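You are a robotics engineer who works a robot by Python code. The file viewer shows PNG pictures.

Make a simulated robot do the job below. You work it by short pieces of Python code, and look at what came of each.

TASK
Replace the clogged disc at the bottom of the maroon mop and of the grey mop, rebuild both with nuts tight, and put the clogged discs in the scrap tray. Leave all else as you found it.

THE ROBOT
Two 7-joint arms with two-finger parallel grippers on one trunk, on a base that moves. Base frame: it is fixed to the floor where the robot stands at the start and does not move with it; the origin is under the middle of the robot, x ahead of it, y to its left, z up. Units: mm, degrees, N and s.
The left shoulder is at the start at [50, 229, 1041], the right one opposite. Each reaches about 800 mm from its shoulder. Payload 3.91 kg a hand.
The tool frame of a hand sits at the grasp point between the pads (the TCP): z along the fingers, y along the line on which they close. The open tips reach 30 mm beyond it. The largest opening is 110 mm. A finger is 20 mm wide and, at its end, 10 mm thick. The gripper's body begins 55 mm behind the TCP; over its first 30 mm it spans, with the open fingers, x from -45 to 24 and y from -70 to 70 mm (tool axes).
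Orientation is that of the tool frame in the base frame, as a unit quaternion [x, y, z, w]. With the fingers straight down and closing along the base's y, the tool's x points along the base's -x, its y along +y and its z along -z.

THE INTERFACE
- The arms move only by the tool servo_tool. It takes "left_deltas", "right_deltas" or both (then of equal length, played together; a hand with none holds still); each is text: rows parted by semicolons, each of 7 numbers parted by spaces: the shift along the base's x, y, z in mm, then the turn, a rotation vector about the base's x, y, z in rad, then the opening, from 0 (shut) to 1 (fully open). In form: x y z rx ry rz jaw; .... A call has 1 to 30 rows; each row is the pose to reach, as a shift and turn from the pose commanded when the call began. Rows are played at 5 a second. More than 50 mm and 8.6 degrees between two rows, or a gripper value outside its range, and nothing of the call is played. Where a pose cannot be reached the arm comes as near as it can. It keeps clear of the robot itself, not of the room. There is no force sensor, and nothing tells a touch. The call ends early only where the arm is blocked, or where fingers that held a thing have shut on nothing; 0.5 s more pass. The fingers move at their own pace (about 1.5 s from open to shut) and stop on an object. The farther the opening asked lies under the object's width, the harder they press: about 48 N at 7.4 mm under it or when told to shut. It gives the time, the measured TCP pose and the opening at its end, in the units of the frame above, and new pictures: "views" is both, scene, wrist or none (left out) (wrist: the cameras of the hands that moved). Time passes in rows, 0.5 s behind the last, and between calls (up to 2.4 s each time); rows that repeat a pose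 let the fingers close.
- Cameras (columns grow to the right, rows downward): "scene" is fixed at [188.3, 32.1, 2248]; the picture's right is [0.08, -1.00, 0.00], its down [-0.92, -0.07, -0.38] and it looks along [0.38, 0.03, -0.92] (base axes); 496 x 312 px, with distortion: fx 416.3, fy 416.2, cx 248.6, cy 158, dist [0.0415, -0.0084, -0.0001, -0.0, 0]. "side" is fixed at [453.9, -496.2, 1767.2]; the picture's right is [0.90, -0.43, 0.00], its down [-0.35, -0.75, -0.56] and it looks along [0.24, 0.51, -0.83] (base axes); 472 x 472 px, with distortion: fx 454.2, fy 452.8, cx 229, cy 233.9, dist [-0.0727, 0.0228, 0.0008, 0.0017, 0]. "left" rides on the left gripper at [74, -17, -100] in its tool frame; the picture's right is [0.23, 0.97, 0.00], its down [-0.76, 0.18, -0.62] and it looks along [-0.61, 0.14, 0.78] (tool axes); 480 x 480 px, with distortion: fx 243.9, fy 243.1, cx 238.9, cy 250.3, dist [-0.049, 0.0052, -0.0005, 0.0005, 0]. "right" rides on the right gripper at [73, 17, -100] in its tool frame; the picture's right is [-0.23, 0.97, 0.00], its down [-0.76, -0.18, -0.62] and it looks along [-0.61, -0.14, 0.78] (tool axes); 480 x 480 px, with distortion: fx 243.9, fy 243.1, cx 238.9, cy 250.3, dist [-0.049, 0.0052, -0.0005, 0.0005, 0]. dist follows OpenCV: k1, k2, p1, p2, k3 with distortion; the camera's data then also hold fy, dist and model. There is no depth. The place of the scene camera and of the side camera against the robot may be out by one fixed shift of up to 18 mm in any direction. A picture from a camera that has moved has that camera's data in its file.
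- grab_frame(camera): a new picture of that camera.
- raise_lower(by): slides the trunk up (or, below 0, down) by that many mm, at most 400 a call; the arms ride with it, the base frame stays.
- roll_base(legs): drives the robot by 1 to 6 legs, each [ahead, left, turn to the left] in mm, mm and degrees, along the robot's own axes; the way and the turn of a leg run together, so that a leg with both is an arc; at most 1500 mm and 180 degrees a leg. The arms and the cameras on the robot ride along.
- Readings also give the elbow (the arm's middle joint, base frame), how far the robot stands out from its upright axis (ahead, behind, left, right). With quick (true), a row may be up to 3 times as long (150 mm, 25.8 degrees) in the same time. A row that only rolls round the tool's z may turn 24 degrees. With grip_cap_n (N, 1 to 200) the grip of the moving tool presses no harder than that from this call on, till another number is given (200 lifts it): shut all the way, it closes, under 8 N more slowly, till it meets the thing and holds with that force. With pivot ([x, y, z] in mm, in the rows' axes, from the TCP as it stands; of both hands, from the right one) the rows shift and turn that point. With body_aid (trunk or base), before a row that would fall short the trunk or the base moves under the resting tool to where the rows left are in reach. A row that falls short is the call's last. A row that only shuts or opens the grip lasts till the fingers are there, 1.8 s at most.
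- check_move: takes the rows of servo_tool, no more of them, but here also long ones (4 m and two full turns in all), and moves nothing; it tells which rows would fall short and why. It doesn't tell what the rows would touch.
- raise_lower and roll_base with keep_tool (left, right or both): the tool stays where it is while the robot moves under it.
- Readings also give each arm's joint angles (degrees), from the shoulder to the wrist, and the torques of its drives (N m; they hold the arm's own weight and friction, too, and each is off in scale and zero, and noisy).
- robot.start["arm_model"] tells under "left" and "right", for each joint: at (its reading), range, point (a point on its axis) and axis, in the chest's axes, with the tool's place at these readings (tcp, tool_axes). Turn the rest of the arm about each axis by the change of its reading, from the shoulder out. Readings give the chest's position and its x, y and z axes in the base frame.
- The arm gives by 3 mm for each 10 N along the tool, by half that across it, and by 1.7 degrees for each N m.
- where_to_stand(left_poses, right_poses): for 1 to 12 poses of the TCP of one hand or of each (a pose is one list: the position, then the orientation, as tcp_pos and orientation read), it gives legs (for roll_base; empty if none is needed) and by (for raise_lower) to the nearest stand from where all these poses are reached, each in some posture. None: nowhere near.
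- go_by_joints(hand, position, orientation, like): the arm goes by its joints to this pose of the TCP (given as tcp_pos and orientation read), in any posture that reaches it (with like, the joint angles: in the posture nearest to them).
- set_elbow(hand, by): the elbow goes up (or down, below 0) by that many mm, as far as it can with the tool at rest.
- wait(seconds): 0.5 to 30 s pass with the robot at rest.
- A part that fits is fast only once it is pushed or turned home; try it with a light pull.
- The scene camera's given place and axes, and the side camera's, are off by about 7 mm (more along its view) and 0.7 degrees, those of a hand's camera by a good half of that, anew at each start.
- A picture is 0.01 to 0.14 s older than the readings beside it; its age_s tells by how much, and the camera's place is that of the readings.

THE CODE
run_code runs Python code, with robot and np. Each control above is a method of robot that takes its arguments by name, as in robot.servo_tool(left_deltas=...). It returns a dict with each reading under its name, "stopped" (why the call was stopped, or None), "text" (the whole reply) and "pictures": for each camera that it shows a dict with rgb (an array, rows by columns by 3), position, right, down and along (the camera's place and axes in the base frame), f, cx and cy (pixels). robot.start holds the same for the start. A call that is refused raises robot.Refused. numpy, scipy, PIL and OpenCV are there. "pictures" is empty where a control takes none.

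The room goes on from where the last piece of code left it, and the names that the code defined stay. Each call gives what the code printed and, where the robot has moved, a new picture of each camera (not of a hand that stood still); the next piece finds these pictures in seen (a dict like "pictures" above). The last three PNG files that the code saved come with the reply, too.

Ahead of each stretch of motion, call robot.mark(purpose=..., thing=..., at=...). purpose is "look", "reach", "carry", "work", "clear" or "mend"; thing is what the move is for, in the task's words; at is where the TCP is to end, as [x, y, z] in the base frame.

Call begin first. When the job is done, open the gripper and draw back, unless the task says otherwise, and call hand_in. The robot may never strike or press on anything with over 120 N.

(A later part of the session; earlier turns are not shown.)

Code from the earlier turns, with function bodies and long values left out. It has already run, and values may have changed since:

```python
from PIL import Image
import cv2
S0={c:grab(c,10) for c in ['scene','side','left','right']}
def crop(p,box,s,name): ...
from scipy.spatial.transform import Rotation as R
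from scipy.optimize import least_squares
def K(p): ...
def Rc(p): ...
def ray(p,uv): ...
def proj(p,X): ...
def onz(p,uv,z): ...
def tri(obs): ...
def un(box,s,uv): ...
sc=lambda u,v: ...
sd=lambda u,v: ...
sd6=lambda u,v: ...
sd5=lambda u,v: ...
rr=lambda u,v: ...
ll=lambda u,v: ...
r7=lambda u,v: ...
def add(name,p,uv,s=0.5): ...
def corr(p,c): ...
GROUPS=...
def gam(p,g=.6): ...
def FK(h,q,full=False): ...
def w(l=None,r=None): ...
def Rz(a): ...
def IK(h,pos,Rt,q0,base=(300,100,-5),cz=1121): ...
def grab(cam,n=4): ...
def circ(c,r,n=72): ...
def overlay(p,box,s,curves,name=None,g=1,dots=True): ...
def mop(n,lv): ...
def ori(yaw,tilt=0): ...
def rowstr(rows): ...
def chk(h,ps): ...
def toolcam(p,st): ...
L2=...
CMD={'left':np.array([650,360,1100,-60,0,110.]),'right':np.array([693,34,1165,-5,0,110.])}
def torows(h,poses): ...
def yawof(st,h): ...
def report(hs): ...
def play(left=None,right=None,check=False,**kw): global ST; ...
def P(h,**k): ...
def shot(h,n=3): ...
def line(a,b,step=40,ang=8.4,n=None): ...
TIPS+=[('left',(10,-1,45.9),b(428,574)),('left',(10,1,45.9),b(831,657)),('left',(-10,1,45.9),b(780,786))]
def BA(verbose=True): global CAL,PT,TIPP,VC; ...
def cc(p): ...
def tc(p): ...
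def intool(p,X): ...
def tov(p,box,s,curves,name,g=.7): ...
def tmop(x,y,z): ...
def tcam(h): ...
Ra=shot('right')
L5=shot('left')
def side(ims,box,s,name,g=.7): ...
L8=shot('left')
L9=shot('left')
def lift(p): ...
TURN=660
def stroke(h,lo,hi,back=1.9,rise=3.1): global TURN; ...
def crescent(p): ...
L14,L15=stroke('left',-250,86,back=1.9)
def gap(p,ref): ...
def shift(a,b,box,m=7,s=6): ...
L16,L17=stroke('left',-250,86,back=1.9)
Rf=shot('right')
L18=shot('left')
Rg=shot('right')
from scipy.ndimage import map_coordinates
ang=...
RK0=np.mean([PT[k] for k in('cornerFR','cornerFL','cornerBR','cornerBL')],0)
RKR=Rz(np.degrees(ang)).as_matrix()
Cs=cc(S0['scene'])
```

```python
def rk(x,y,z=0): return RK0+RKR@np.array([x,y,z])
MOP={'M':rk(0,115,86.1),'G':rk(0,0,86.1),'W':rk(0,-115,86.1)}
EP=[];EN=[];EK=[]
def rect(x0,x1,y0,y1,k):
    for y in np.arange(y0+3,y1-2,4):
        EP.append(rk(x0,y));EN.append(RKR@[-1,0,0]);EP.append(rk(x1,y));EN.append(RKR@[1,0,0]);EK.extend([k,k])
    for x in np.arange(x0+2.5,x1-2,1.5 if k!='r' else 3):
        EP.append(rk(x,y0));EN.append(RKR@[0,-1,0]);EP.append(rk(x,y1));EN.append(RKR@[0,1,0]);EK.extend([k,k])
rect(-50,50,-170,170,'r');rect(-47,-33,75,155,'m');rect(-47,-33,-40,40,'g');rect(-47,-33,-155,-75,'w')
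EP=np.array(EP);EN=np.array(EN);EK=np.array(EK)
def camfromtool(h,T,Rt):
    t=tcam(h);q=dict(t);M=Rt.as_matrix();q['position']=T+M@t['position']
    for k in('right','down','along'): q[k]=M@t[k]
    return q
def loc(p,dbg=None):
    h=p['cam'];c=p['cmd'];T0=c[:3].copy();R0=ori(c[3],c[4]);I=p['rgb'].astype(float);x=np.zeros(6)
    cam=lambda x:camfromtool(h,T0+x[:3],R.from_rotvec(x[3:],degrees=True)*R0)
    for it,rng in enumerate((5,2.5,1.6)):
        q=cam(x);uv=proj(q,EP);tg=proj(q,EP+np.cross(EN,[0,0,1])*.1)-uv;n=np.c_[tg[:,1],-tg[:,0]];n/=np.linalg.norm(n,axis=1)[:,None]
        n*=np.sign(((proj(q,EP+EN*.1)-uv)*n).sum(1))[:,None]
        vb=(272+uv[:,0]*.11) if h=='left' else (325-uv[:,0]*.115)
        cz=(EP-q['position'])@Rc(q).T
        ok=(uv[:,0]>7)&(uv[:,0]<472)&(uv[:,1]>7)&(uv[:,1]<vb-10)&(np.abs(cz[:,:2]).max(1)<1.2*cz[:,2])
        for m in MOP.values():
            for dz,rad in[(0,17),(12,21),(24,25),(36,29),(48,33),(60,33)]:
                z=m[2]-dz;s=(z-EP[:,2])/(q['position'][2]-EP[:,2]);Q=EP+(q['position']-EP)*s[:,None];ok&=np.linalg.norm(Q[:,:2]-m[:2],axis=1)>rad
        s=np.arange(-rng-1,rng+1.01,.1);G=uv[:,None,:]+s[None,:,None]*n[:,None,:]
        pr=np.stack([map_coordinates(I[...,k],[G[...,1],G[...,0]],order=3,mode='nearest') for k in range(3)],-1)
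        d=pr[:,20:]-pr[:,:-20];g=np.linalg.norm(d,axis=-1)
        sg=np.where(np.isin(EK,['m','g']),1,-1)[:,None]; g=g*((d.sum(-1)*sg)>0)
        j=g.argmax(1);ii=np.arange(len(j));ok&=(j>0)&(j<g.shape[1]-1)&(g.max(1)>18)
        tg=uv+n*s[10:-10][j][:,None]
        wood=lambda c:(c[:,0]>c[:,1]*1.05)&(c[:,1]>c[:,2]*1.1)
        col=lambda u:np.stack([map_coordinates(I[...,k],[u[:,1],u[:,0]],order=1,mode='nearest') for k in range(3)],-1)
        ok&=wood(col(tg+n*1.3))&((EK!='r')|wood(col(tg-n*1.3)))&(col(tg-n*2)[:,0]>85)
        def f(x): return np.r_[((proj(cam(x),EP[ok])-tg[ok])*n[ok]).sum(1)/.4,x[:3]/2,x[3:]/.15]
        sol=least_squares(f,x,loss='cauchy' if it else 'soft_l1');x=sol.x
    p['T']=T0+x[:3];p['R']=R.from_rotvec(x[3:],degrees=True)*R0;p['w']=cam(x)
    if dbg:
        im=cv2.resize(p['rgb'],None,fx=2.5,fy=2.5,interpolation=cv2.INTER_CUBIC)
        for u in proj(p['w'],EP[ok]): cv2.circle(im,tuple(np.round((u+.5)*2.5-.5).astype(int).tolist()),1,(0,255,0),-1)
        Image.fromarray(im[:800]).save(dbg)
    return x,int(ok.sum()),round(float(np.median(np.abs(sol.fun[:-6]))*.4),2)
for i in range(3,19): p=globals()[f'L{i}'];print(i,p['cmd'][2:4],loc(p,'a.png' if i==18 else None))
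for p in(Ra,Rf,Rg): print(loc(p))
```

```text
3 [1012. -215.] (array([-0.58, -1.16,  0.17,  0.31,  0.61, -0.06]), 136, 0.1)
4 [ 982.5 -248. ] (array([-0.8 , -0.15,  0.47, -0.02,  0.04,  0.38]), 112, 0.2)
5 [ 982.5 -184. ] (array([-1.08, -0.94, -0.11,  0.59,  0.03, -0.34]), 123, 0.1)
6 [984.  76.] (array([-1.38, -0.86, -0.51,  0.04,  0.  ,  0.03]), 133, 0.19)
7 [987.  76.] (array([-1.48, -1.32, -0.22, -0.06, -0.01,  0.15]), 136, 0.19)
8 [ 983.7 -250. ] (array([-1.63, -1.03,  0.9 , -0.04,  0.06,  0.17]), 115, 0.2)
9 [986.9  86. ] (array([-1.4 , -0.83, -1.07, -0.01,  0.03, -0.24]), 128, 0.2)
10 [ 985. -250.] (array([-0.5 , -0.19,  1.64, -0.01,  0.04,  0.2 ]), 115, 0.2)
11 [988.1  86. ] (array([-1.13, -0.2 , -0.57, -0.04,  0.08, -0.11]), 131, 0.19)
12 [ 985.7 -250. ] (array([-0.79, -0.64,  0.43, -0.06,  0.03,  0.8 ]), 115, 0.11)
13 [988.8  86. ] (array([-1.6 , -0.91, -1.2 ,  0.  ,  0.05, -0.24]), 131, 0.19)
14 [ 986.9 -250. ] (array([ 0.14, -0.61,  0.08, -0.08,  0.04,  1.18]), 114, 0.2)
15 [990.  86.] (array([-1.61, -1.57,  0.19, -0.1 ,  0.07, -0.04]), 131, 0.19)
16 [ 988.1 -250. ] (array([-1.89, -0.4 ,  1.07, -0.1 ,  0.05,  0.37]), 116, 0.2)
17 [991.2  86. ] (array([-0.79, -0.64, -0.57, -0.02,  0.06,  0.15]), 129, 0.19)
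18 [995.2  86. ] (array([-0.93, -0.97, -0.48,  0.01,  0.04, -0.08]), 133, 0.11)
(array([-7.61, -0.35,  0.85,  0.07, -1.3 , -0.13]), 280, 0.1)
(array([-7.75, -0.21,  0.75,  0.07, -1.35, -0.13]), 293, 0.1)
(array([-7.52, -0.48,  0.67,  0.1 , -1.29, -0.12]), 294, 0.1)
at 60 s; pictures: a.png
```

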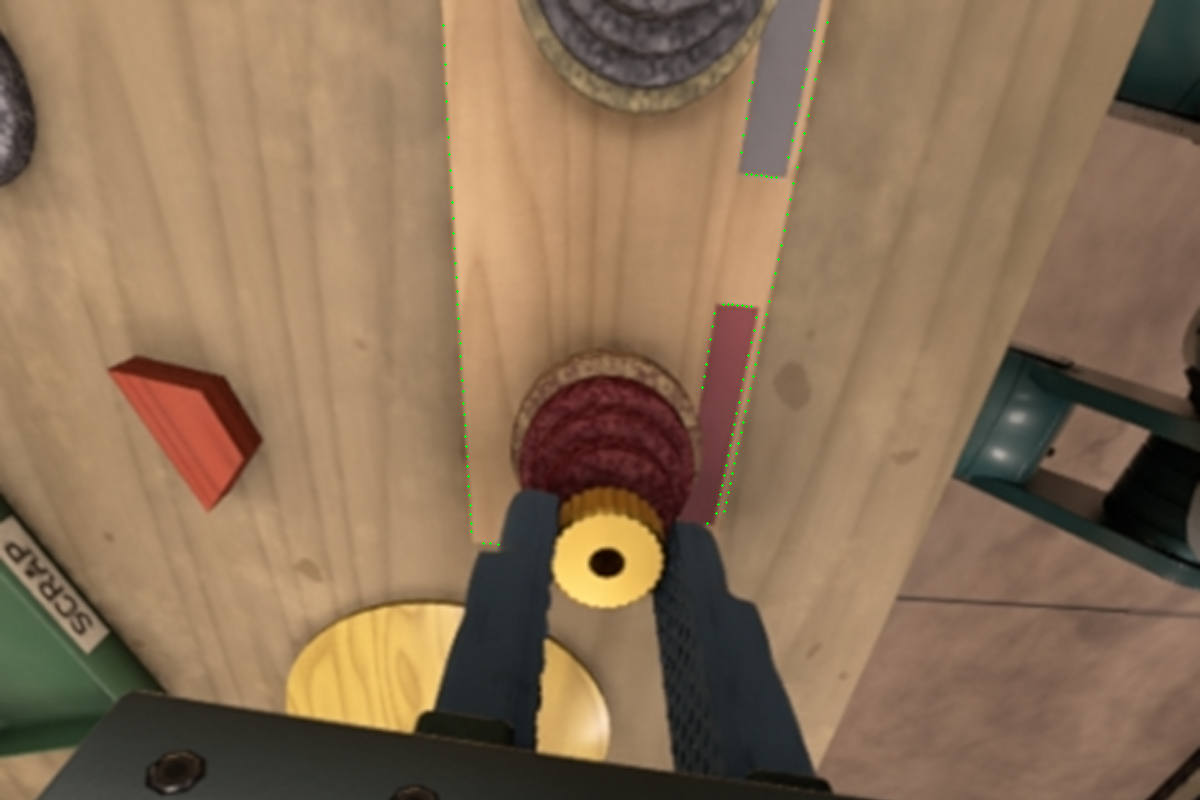

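```python
from scipy.interpolate import PchipInterpolator
def curve(h,wps,n=None,step=32,ang=8.2,end=None):
    W=np.array([CMD[h]]+[np.array(w,float) for w in wps])
    d=np.maximum(np.linalg.norm(np.diff(W[:,:3],axis=0),axis=1)/step,np.hypot(np.diff(W[:,3]),np.diff(W[:,4]))/ang); s=np.r_[0,np.cumsum(d)]
    f=PchipInterpolator(s,W); Q=f(np.linspace(0,s[-1],400))
    u=np.r_[0,np.cumsum(np.maximum(np.linalg.norm(np.diff(Q[:,:3],axis=0),axis=1)/step,np.hypot(np.diff(Q[:,3]),np.diff(Q[:,4]))/ang))]
    m=int(np.ceil(u[-1]))+1; n=m if n is None else max(n,m)
    w=np.ones(n); w[0]=w[-1]=.5; t=np.cumsum(w)/w.sum()*u[-1]
    return [np.array([np.interp(k,u,Q[:,j]) for j in range(6)]) for k in t]
lp=curve('left',[[664.2,260.2,1012,86,0,0],[715,248,1020,86,0,0],[775,229,975,86,0,0],[790,225,890,86,0,0]],n=13)
rp=curve('right',[[680,-130,1090,-5,0,90],[670,-255,985,-5,0,78],[668,-274,915,-5,0,78]],step=38)
play(left=lp,right=rp,check=True)
robot.mark(purpose='carry',thing='nut of the maroon mop',at=[790,225,871])
play(left=lp,right=rp)
L19=shot('left');R2=shot('right')
crop(gam(R2),(150,110,330,270),6,'a.png')
```

```text
13 every row is in reach
left cmd [790. 225. 890.  86.   0.   0.] tcp [791.9, 224.5, 889.3] err [ 1.9 -0.5 -0.7] rot err [ 0.    0.   -0.21] w 25.9 
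   q [119.7, 19.5, -124.6, 90.5, 119.9, -69.0, 147.2] tq [14.62, 1.27, 5.31, -2.52, 0.04, 0.06, 0.12]
right cmd [ 668. -274.  915.   -5.    0.   78.] tcp [669.4, -273.3, 912.8] err [ 1.4  0.7 -2.2] rot err [0.01 0.34 0.3 ] w 78.5 
   q [119.5, 77.5, -112.4, 104.1, -82.4, 95.0, -154.3] tq [10.11, -4.7, 6.47, 0.09, -0.02, 0.03, 0.12]
   t 62.7 chest [301.4, 176.6, 1040.8] stopped None
at 63 s; pictures: scene, right, left, side, a.png
```

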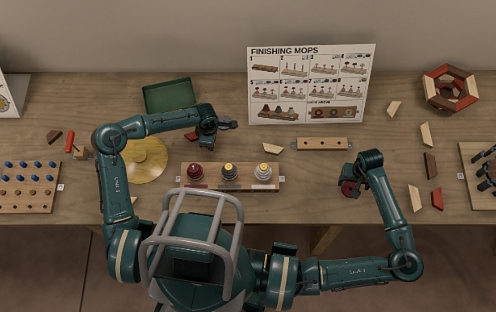

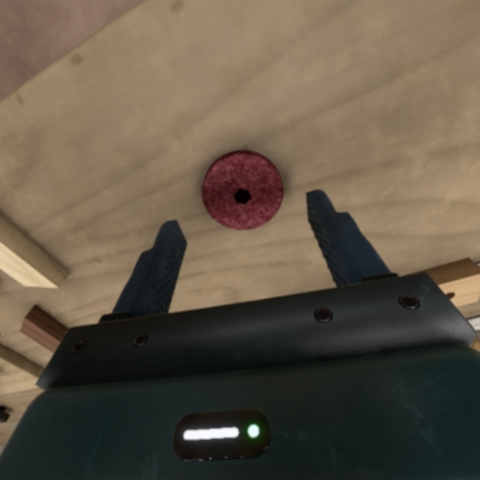

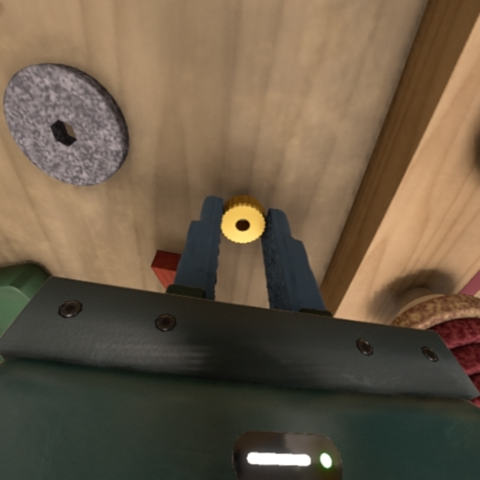

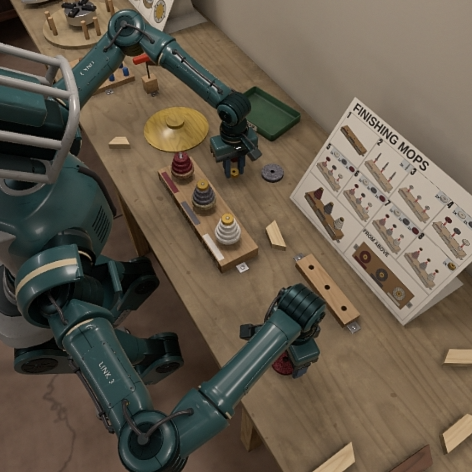

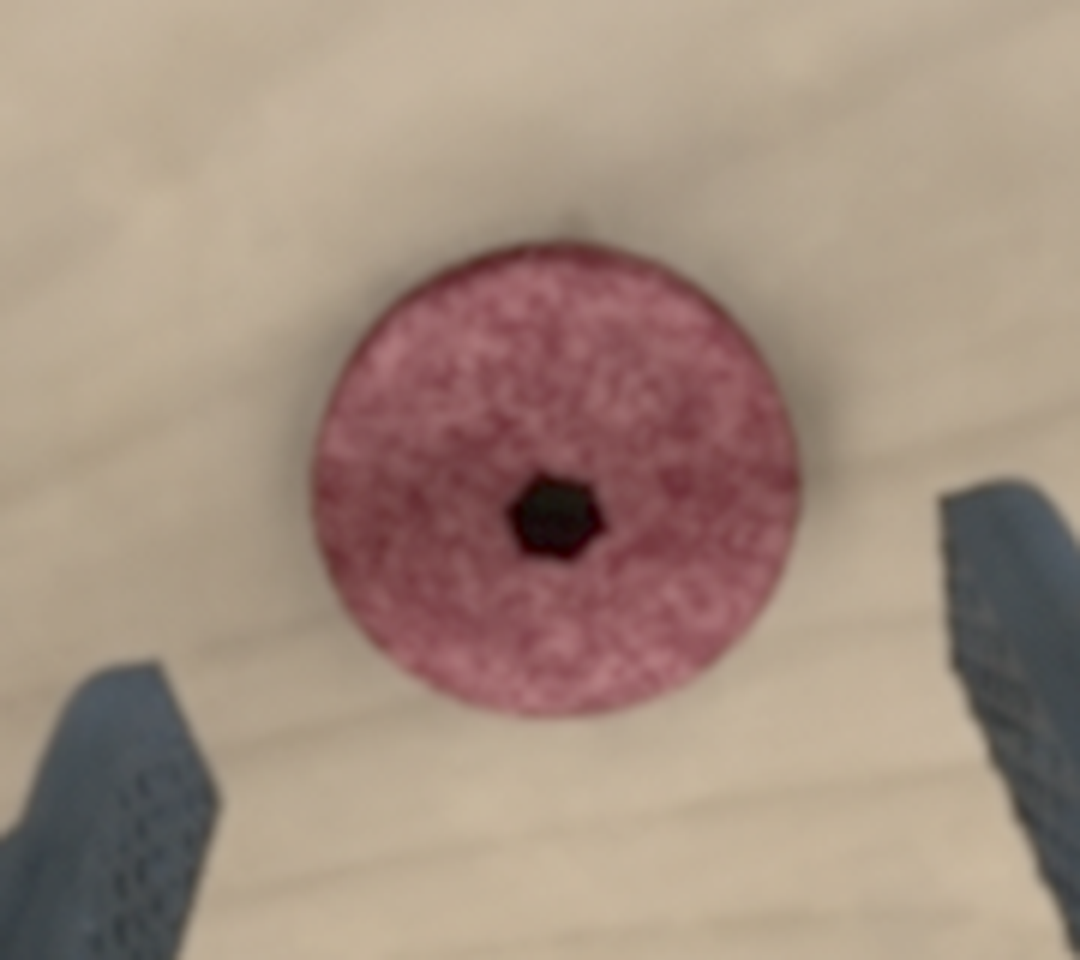

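```python
OFF={'left':np.array([-1.1,-.75,0]),'right':np.zeros(3)}
def nom(p): c=p['cmd'];return camfromtool(p['cam'],c[:3]+OFF[p['cam']],ori(c[3],c[4]))
def ortho(p,cam,c,z,half=40,res=.2,order=3):
    g=np.arange(-half,half,res)+res/2; V,U=np.meshgrid(g,g,indexing='ij')
    X=np.c_[(c[0]-V).ravel(),(c[1]-U).ravel(),np.full(U.size,z)]  # up = +x, left = +y
    uv=proj(cam,X).reshape(U.shape+(2,)).astype(np.float32)
    return cv2.remap(p['rgb'],uv[...,0],uv[...,1],cv2.INTER_CUBIC)
def ov(p,cam,box,s,curves,name=None,g=.7):
    im=Image.fromarray(gam(p,g)).crop(box); im=np.array(im.resize((int(im.width*s),int(im.height*s)),Image.LANCZOS))
    cols=[(0,255,0),(0,255,255),(255,0,255),(255,255,0),(80,160,255),(255,0,0)]
    for i,cv in enumerate(curves):
        uv=(proj(cam,cv)-box[:2]+.5)*s-.5
        for u in uv: cv2.circle(im,(int(round(u[0])),int(round(u[1]))),1 if len(uv)>3 else 3,cols[i%6],-1)
    if name: Image.fromarray(im).save(name)
    return im
cam=nom(L19)
ln=lambda x,z:np.array([rk(x,y,z) for y in np.arange(-60,171,3)])
g=PT['greyspare']
ov(L19,cam,(300,0,480,330),3.5,[ln(50,0),ln(50,-34),ln(50,-36)],'a.png')
ov(L19,cam,(0,50,150,200),7,[circ(g,29),circ(g-[0,0,12],29),circ(g,6)],'b.png')
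def hp(im): L=np.log(cv2.cvtColor(im,cv2.COLOR_RGB2GRAY).astype(np.float32)+10); return cv2.GaussianBlur(L,(0,0),1.5)-cv2.GaussianBlur(L,(0,0),8)
for z in np.arange(836,846,1.):
    out=[]
    for p,c in[(L18,L18['w']),(L2,cc(L2)),(L5,nom(L5))]:
        A=hp(ortho(L19,cam,(775,175),z,30,.5));B=hp(ortho(p,c,(775,175),z,30,.5)); out.append(np.corrcoef(A.ravel(),B.ravel())[0,1])
    print(z,np.array(out))
ov(L19,tcam('left'),(205,180,285,255),10,[circ([.7,0,22.7],13),circ([.7,0,32.7],13),circ([.7,0,22.7],4)],'c.png')
```

```text
836.0 [ 0.08  0.17 -0.12]
837.0 [ 0.09  0.36 -0.11]
838.0 [ 0.1   0.56 -0.09]
839.0 [ 0.11  0.73 -0.08]
840.0 [ 0.12  0.83 -0.06]
841.0 [ 0.13  0.85 -0.04]
842.0 [ 0.14  0.77 -0.02]
843.0 [ 0.14  0.63 -0.  ]
844.0 [0.13 0.45 0.02]
845.0 [0.12 0.27 0.03]
at 63 s; pictures: a.png, b.png, c.png
```

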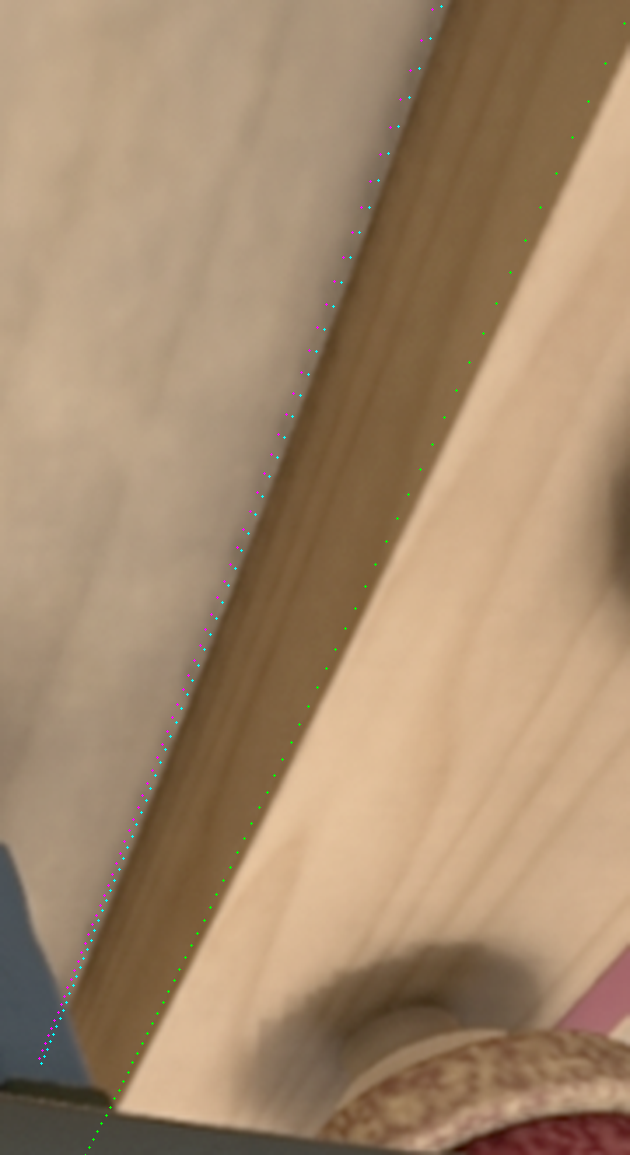

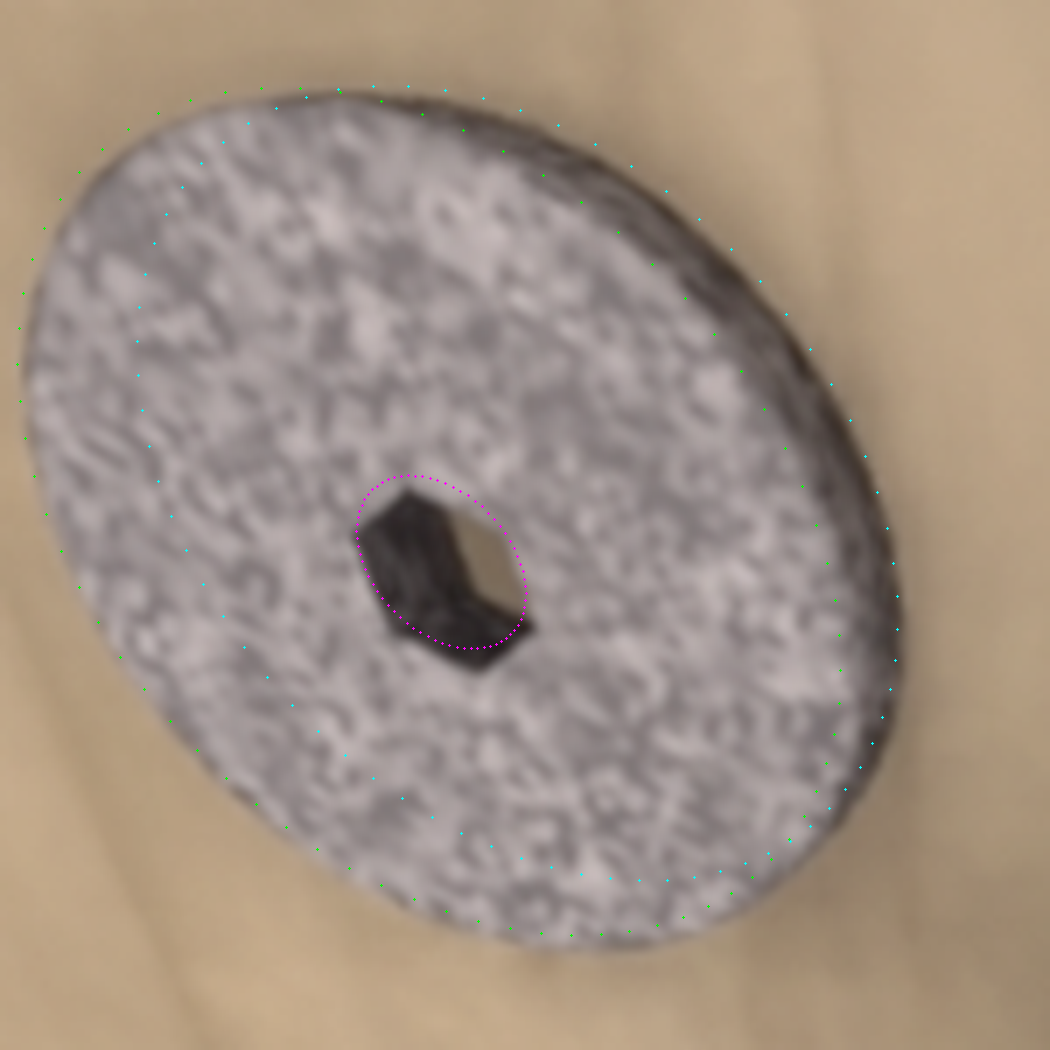

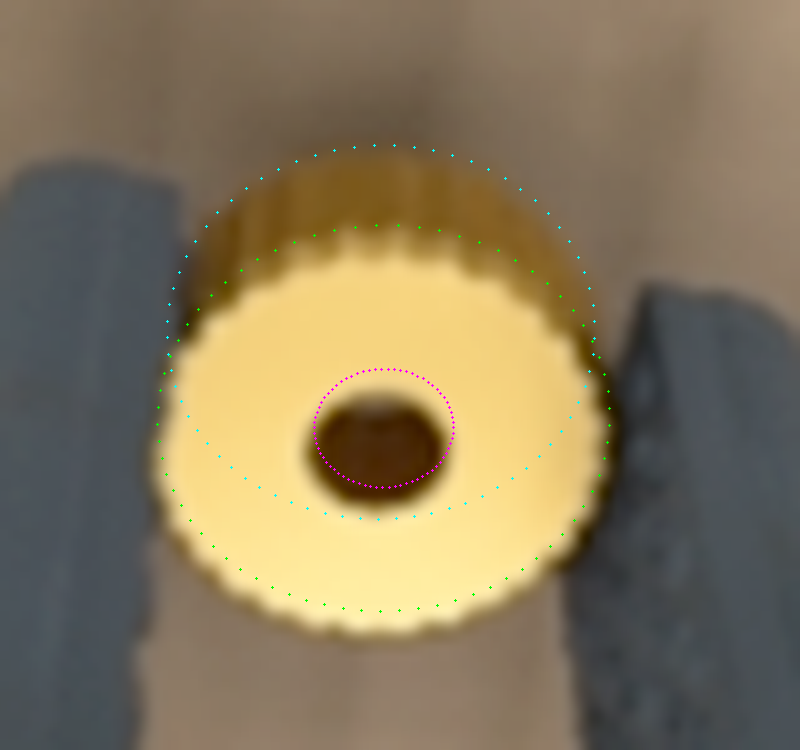

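```python
robot.mark(purpose='carry',thing='nut of the maroon mop',at=[790,225,873.2])
play(left=[P('left',z=881),P('left',z=875.5),P('left',z=873.2),P('left',z=873.2,jaw=40)])
L20=shot('left')
robot.mark(purpose='reach',thing='upper three discs of the maroon mop',at=[663.7,260.5,945])
play(left=curve('left',[[790,225,905,86,0,44],[772,230,985,86,0,60],[715,248,1020,86,0,68],[663.7,260.5,1005,86,0,68]]))
L21=shot('left');print(loc(L21))
side([L19,L20],(195,170,295,260),5,'a.png');crop(gam(L21),(200,135,290,230),11,'b.png')
```

```text
left cmd [790.  225.  873.2  86.    0.   40. ] tcp [791.3, 226.8, 872.9] err [ 1.3  1.8 -0.3] rot err [ 0.08  0.08 -0.21] w 39.6 
   q [119.0, 18.9, -126.5, 90.8, 119.7, -66.5, 147.2] tq [14.09, 0.47, 5.46, -2.93, 0.03, 0.03, 0.08]
   t 63.7 chest [301.4, 176.6, 1040.0] stopped None
left cmd [ 663.7  260.5 1005.    86.     0.    68. ] tcp [663.7, 258.2, 1002.7] err [ 0.  -2.3 -2.3] rot err [-0.17 -0.32 -0.13] w 67.4 
   q [141.2, 32.6, -118.2, 115.8, 129.5, -77.1, 158.5] tq [9.14, -0.36, 4.48, -3.88, 0.11, -0.01, 0.03]
   t 65.9 chest [301.4, 176.6, 1040.7] stopped None
(array([-0.32, -2.55, -1.29, -0.23, -0.05, -0.01]), 148, 0.11)
at 66 s; pictures: scene, left, side, a.png, b.png
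```

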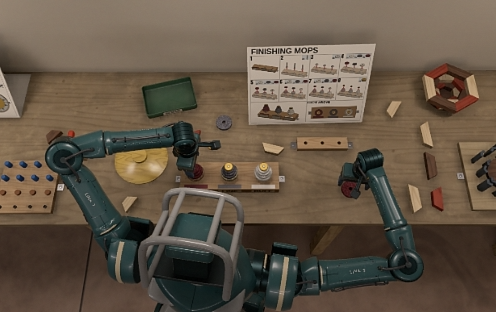

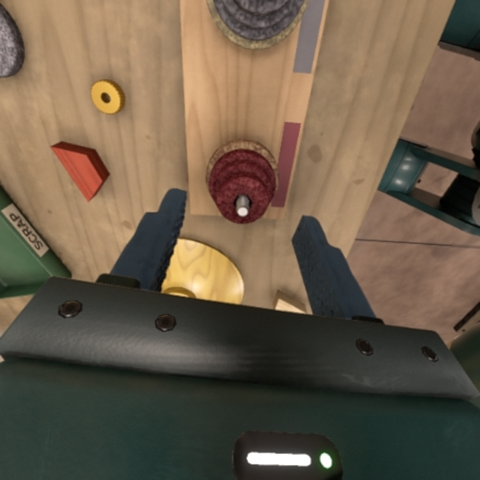

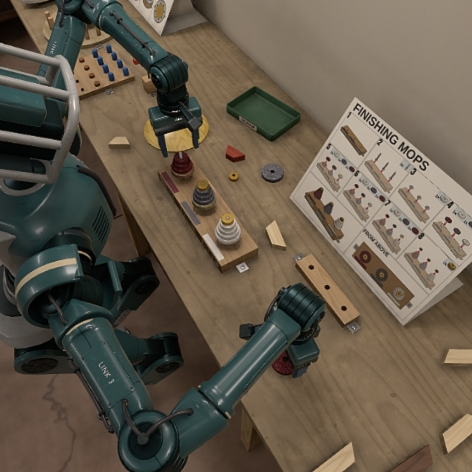

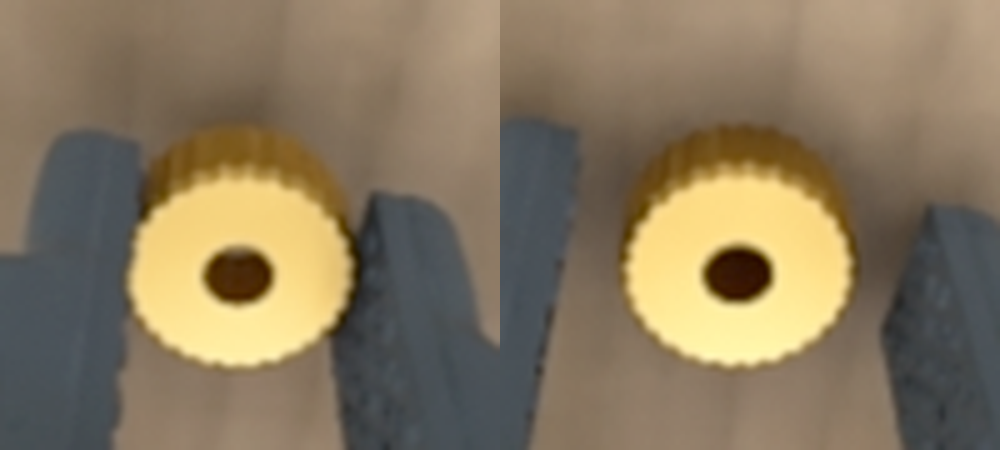

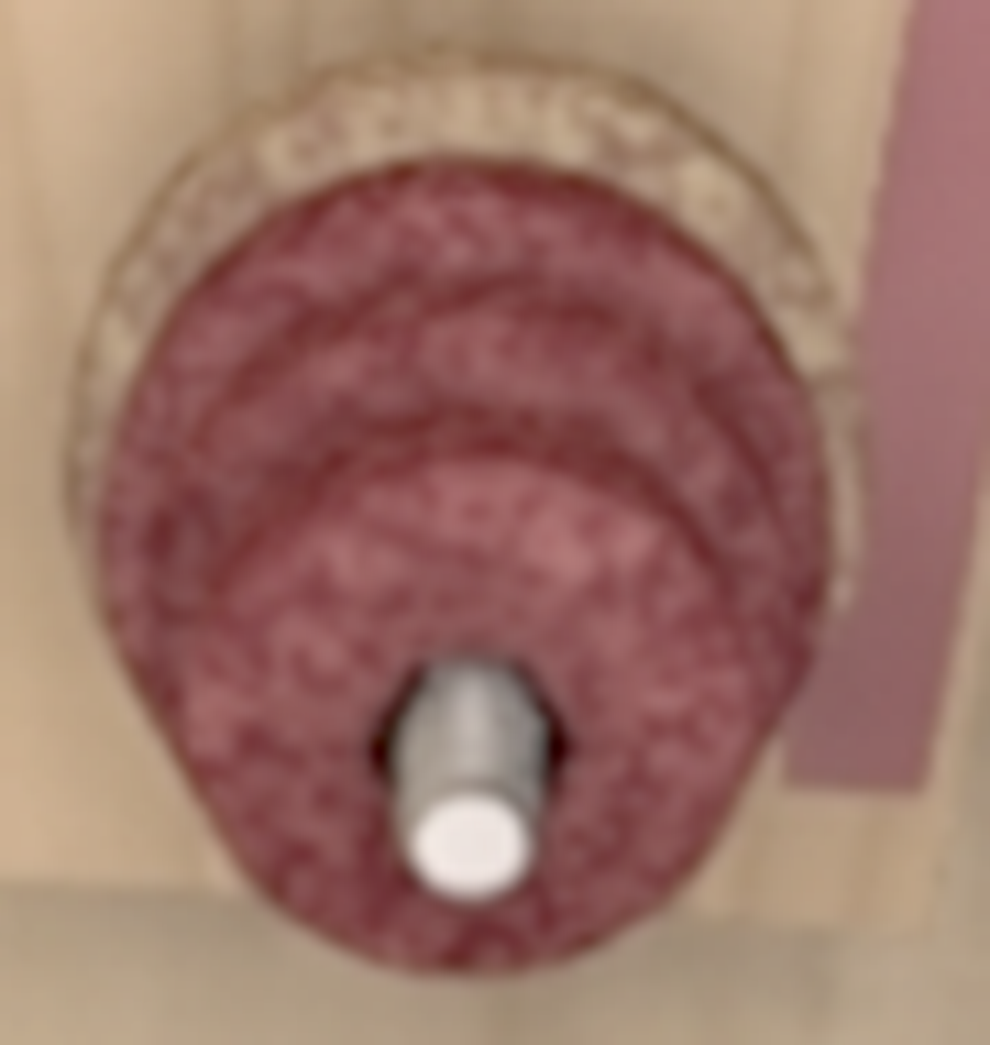

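```python
b=lambda u,v:un((200,135),11,(u,v))
print(onz(L21['w'],b(471,845),961.6),onz(L21['w'],b(470,745),948.6),L21['T'],MOP['M'])
play(left=curve('left',[[663.5,260.7,945,86,0,66]],step=20))
L22=shot('left');print(loc(L22),L22['T'])
def wmop(c): return [circ([c[0],c[1],z],d/2) for z,d in[(961.6,6.4),(948.6,12),(948.6,34),(936.6,42),(924.6,50),(912.6,50),(912.6,58),(900.6,58)]]
ov(L22,L22['w'],(170,140,330,300),7,wmop(MOP['M']),'a.png');
crop(gam(grab('side')),(150,120,220,190),12,'b.png')
```

```text
[662.78 260.68 961.6 ] [662.63 260.76 948.6 ] [ 663.38  257.95 1003.71] [662.64 259.9  961.58]
left cmd [663.5 260.7 945.   86.    0.   66. ] tcp [665.6, 261.9, 945.3] err [2.1 1.2 0.3] rot err [-0.17 -0.16 -0.13] w 67.4 
   q [136.7, 31.9, -122.9, 120.4, 122.8, -69.1, 161.3] tq [9.58, -0.6, 4.43, -2.68, -0.03, 0.15, 0.14]
   t 67.3 chest [301.5, 176.5, 1040.9] stopped None
(array([ 0.44, -0.46,  1.19, -0.14,  0.07, -0.1 ]), 106, 0.19) [663.94 260.24 946.19]
at 67 s; pictures: scene, left, side, a.png, b.png
```

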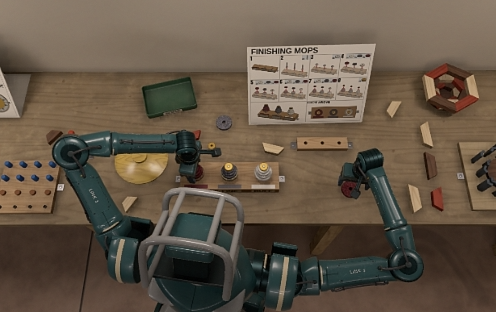

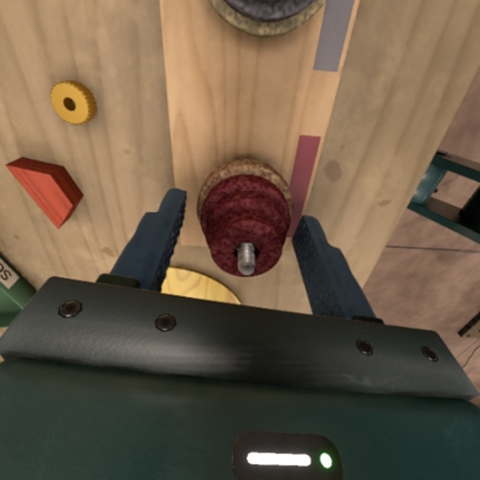

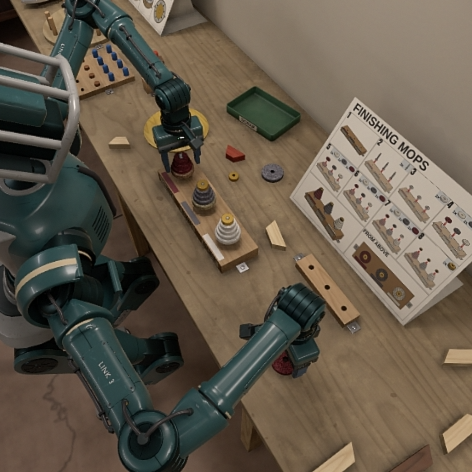

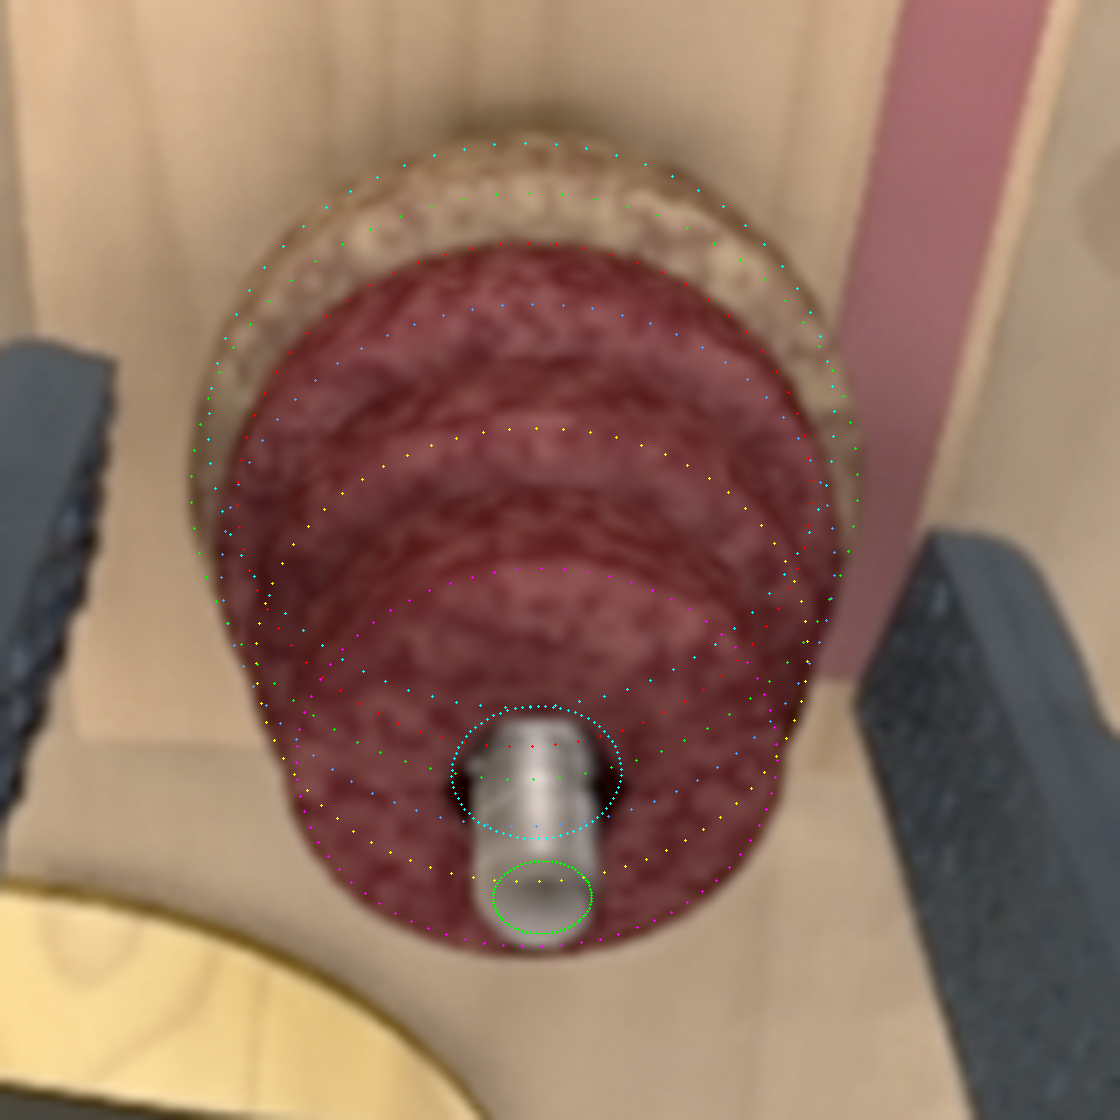

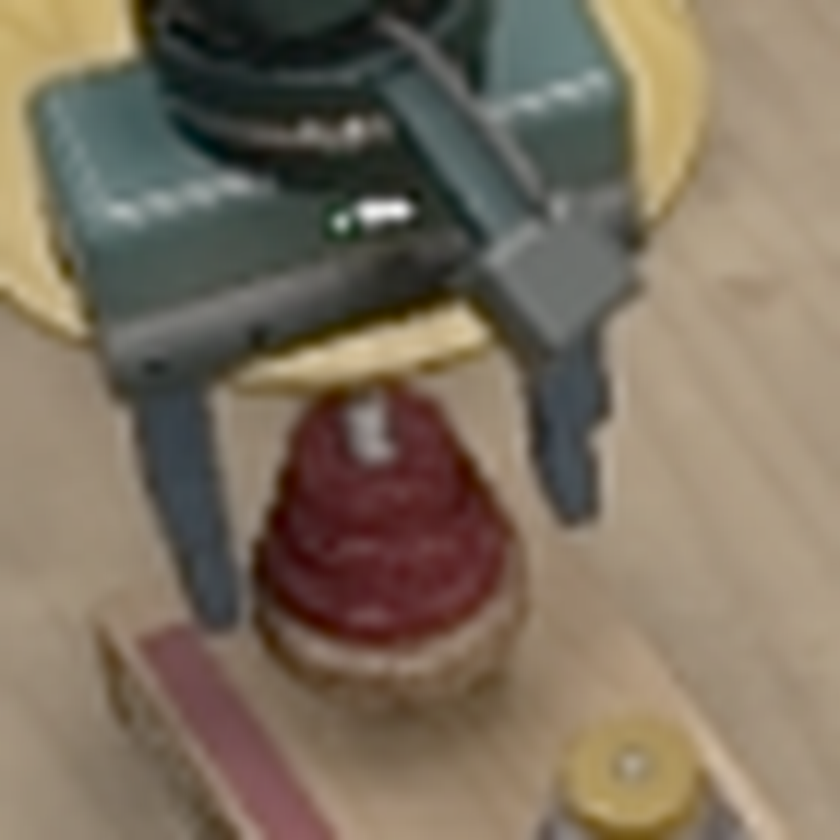

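```python
robot.mark(purpose='work',thing='upper three discs of the maroon mop',at=[662.5,260.6,1003])
a=P('left',x=662.5,y=260.6,z=944,jaw=60); g=a.copy(); g[5]=0
def up(g,zs): 
    o=[]
    for z in zs: k=g.copy();k[2]=z;o.append(k)
    return o
play(left=[a,g]+up(g,[947,952,958,964]),grip_cap_n=30)
L23=shot('left');print(loc(L23),L23['T'])
ov(L23,L23['w'],(170,130,330,290),6,wmop(MOP['M'])[-2:],'a.png');
crop(gam(grab('side')),(150,120,220,190),10,'b.png')
```

```text
left cmd [662.5 260.6 964.   86.    0.    0. ] tcp [663.9, 261.0, 964.6] err [1.4 0.4 0.6] rot err [-0.08 -0.08  0.03] w 50.3 
   q [138.2, 32.5, -121.1, 119.2, 125.1, -71.9, 160.6] tq [10.36, -0.87, 4.92, -3.38, 0.13, -0.02, 0.09]
   t 69.6 chest [301.5, 176.5, 1040.9] stopped None
(array([ 0.5 , -0.28,  0.25, -0.03,  0.04,  0.19]), 110, 0.2) [663.   260.32 964.25]
at 70 s; pictures: scene, left, side, a.png, b.png
```

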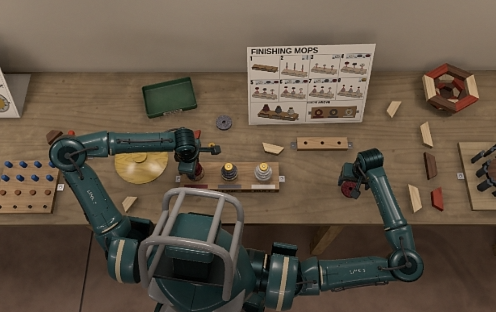

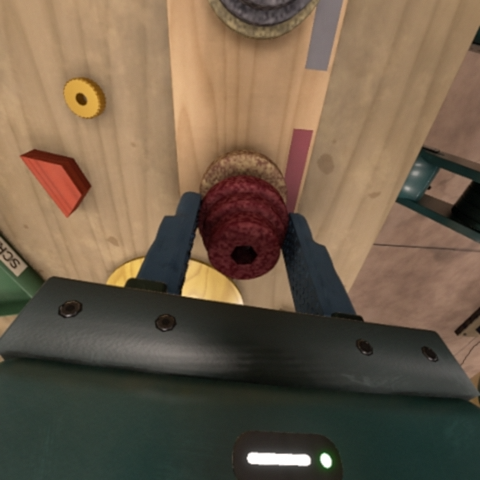

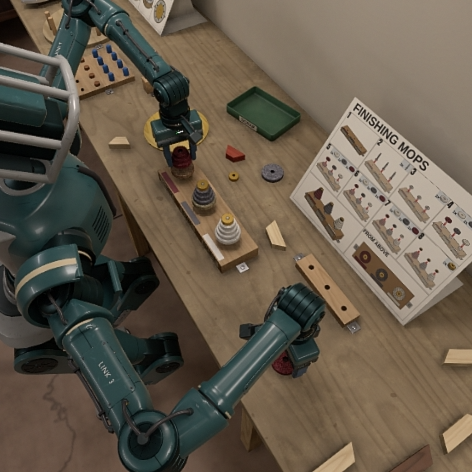

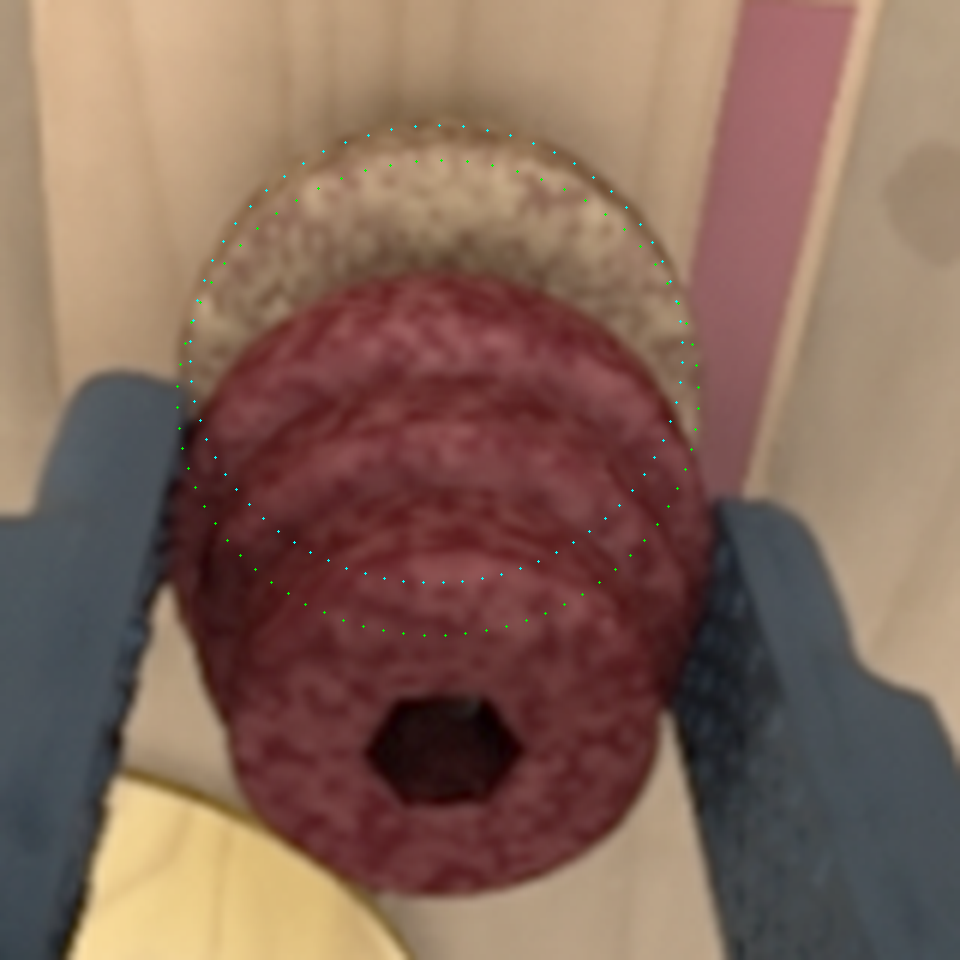

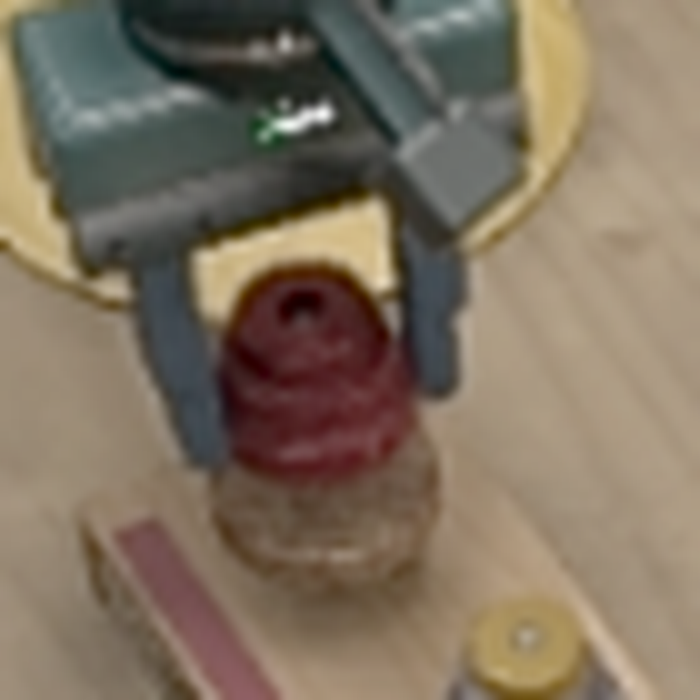

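```python
def curve(h,wps,n=None,step=32,ang=8.2,head=(.5,),tail=(.5,),start=None):
    W=np.array([CMD[h] if start is None else start]+[np.array(w,float) for w in wps])
    d=np.maximum(np.linalg.norm(np.diff(W[:,:3],axis=0),axis=1)/step,np.hypot(np.diff(W[:,3]),np.diff(W[:,4]))/ang); s=np.r_[0,np.cumsum(d)]
    f=PchipInterpolator(s,W); Q=f(np.linspace(0,s[-1],400))
    u=np.r_[0,np.cumsum(np.maximum(np.linalg.norm(np.diff(Q[:,:3],axis=0),axis=1)/step,np.hypot(np.diff(Q[:,3]),np.diff(Q[:,4]))/ang))]
    m=max(0,int(np.ceil(u[-1]-sum(head)-sum(tail))))
    if n: m=max(m,n-len(head)-len(tail))
    w=np.r_[head,np.ones(m),tail]; t=np.cumsum(w)/w.sum()*u[-1]
    return [np.array([np.interp(k,u,Q[:,j]) for j in range(6)]) for k in t]
robot.mark(purpose='carry',thing='upper three discs of the maroon mop',at=[797,140,872.6])
pa=curve('left',[[662.5,260.6,1003,86,0,0],[700,245,1020,86,0,0],[775,165,985,86,0,0],[797,140,915,86,0,0],[797,140,872.6,86,0,0]],step=26,head=(.25,.4,.5,.5,.6,.8),tail=(.8,.55,.35,.18,.08))
o=pa[-1].copy();o[5]=66
print(len(pa));play(left=pa+[o])
L24=shot('left')
side([L23,L24],(185,160,305,290),5.5,'a.png')
```

```text
19
left cmd [797.  140.  872.6  86.    0.   66. ] tcp [796.5, 140.8, 871.7] err [-0.5  0.8 -0.9] rot err [-0.01 -0.16  0.03] w 66.5 
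   q [115.0, 5.3, -123.1, 78.3, 122.8, -68.4, 150.0] tq [15.06, 2.17, 4.92, -2.97, 0.07, 0.08, 0.09]
   t 73.8 chest [301.4, 176.6, 1040.5] stopped None
at 74 s; pictures: scene, left, side, a.png
```

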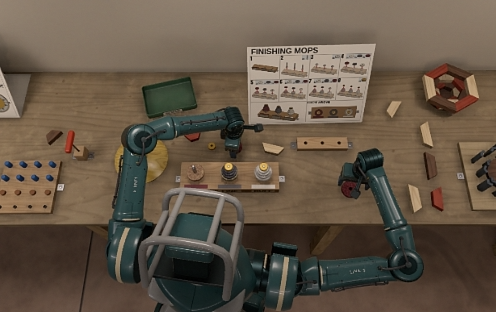

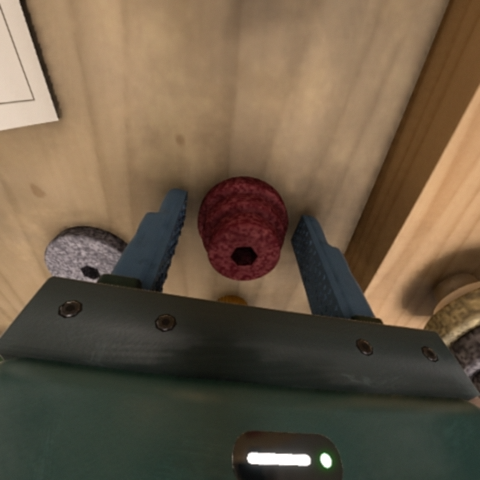

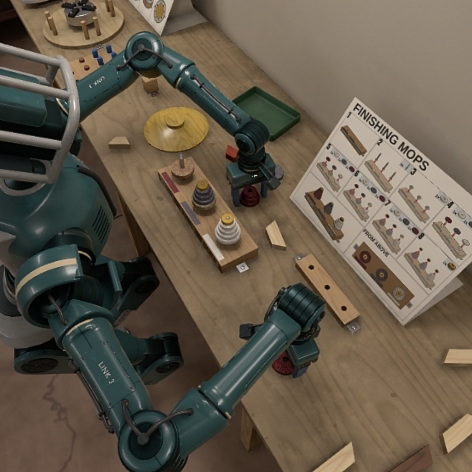

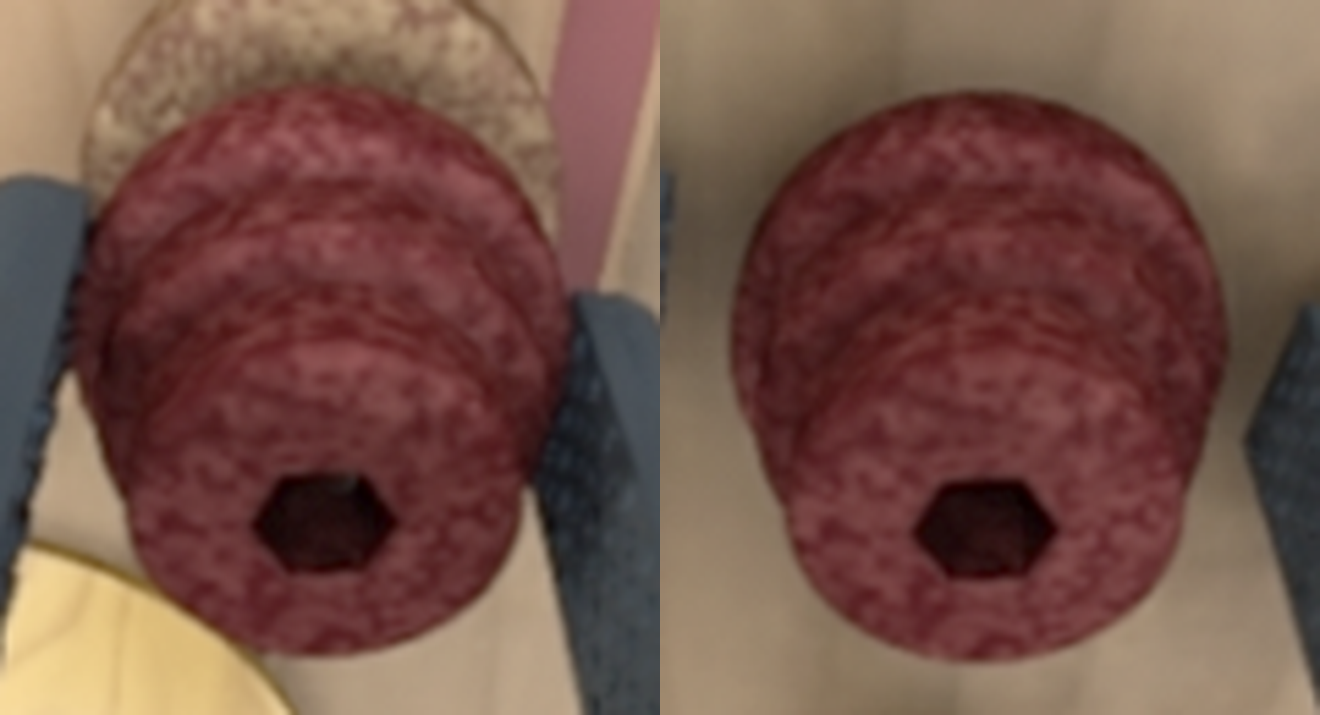

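```python
from scipy.optimize import minimize
def hexpts(c,a,af,z,m=7,d=0):
    o=[]
    for k in range(6):
        t=np.radians(a+30+60*k);n=np.array([np.cos(t),np.sin(t)]);tt=np.array([-n[1],n[0]])
        for s in np.linspace(-.85,.85,m): o.append(np.r_[np.array(c[:2])+n*(af/2+d)+tt*s*af*.2887,z])
    return np.array(o)
def hexfit(p,cam,uv,z,name=None):
    # angle = direction of a corner, in the frame of cam
    I=np.log(p['rgb'][...,0].astype(float)+20);c=onz(cam,uv,z)
    def val(X): u=proj(cam,X);return map_coordinates(I,[u[:,1],u[:,0]],order=1)
    f=lambda x:(val(hexpts(x[:2],x[2]*10,x[3],z,d=-.45))-val(hexpts(x[:2],x[2]*10,x[3],z,d=.45))).mean()
    best=min([minimize(f,x0,method='Nelder-Mead',options=dict(initial_simplex=np.r_[[x0],x0+.6*np.eye(4)])) for x0 in[np.array([c[0],c[1],a,10.6]) for a in(0,1.5,3,4.5)]],key=lambda s:s.fun)
    x=best.x;a=(x[2]*10+30)%60-30
    u=proj(cam,[x[0],x[1],z])[0].astype(int)
    im=ov(p,cam,(u[0]-20,u[1]-20,u[0]+20,u[1]+20),10,[hexpts(x[:2],a,x[3],z)],name)
    print('hex',x[:2],'z',z,'corner angle',round(a,1),'af',round(x[3],2),'score',round(best.fun,2)); return np.r_[x[:2],a],im
ims=[hexfit(L23,L23['w'],(243.5,254),L23['T'][2]+4.4)[1],hexfit(R2,nom(R2),(242.5,196),853.4)[1],hexfit(L19,nom(L19),(63,132),853.4)[1]]
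hexfit(L23,tcam('left'),(243.5,254),-4.4);hexfit(L24,tcam('left'),(243.5,255),-4.7)
Image.fromarray(np.hstack(ims)).save('a.png')
b=lambda u,v:un((150,110),6,(u,v))
TIPS+=[('right',(10,-1,78.2),b(160,657)),('right',(-10,-1,78.2),b(225,803)),('right',(10,1,78.2),b(937,494)),('right',(-10,1,78.2),b(951,664))]
print(proj(tcam('right'),[[9.67,-40.17,30],[-9.67,-40.17,30],[9.67,40.17,30],[-9.67,40.17,30]]),[t[2] for t in TIPS[-4:]])
```

```text
hex [662.75 261.6 ] z 968.6484963559928 corner angle 10.9 af 11.53 score -0.55
hex [ 667.59 -273.41] z 853.4 corner angle 1.4 af 10.42 score -0.52
hex [888.45 191.98] z 853.4 corner angle -22.3 af 11.33 score -0.65
hex [-1.27  0.34] z -4.4 corner angle 15.2 af 11.53 score -0.56
hex [-1.72  0.46] z -4.7 corner angle 15.3 af 11.48 score -0.62
[[175.99 218.67]
 [186.89 242.79]
 [305.64 191.62]
 [307.68 219.52]] [(176.25, 219.08333333333331), (187.08333333333334, 243.41666666666666), (305.75, 191.91666666666669), (308.08333333333337, 220.25)]
at 74 s; pictures: a.png
```

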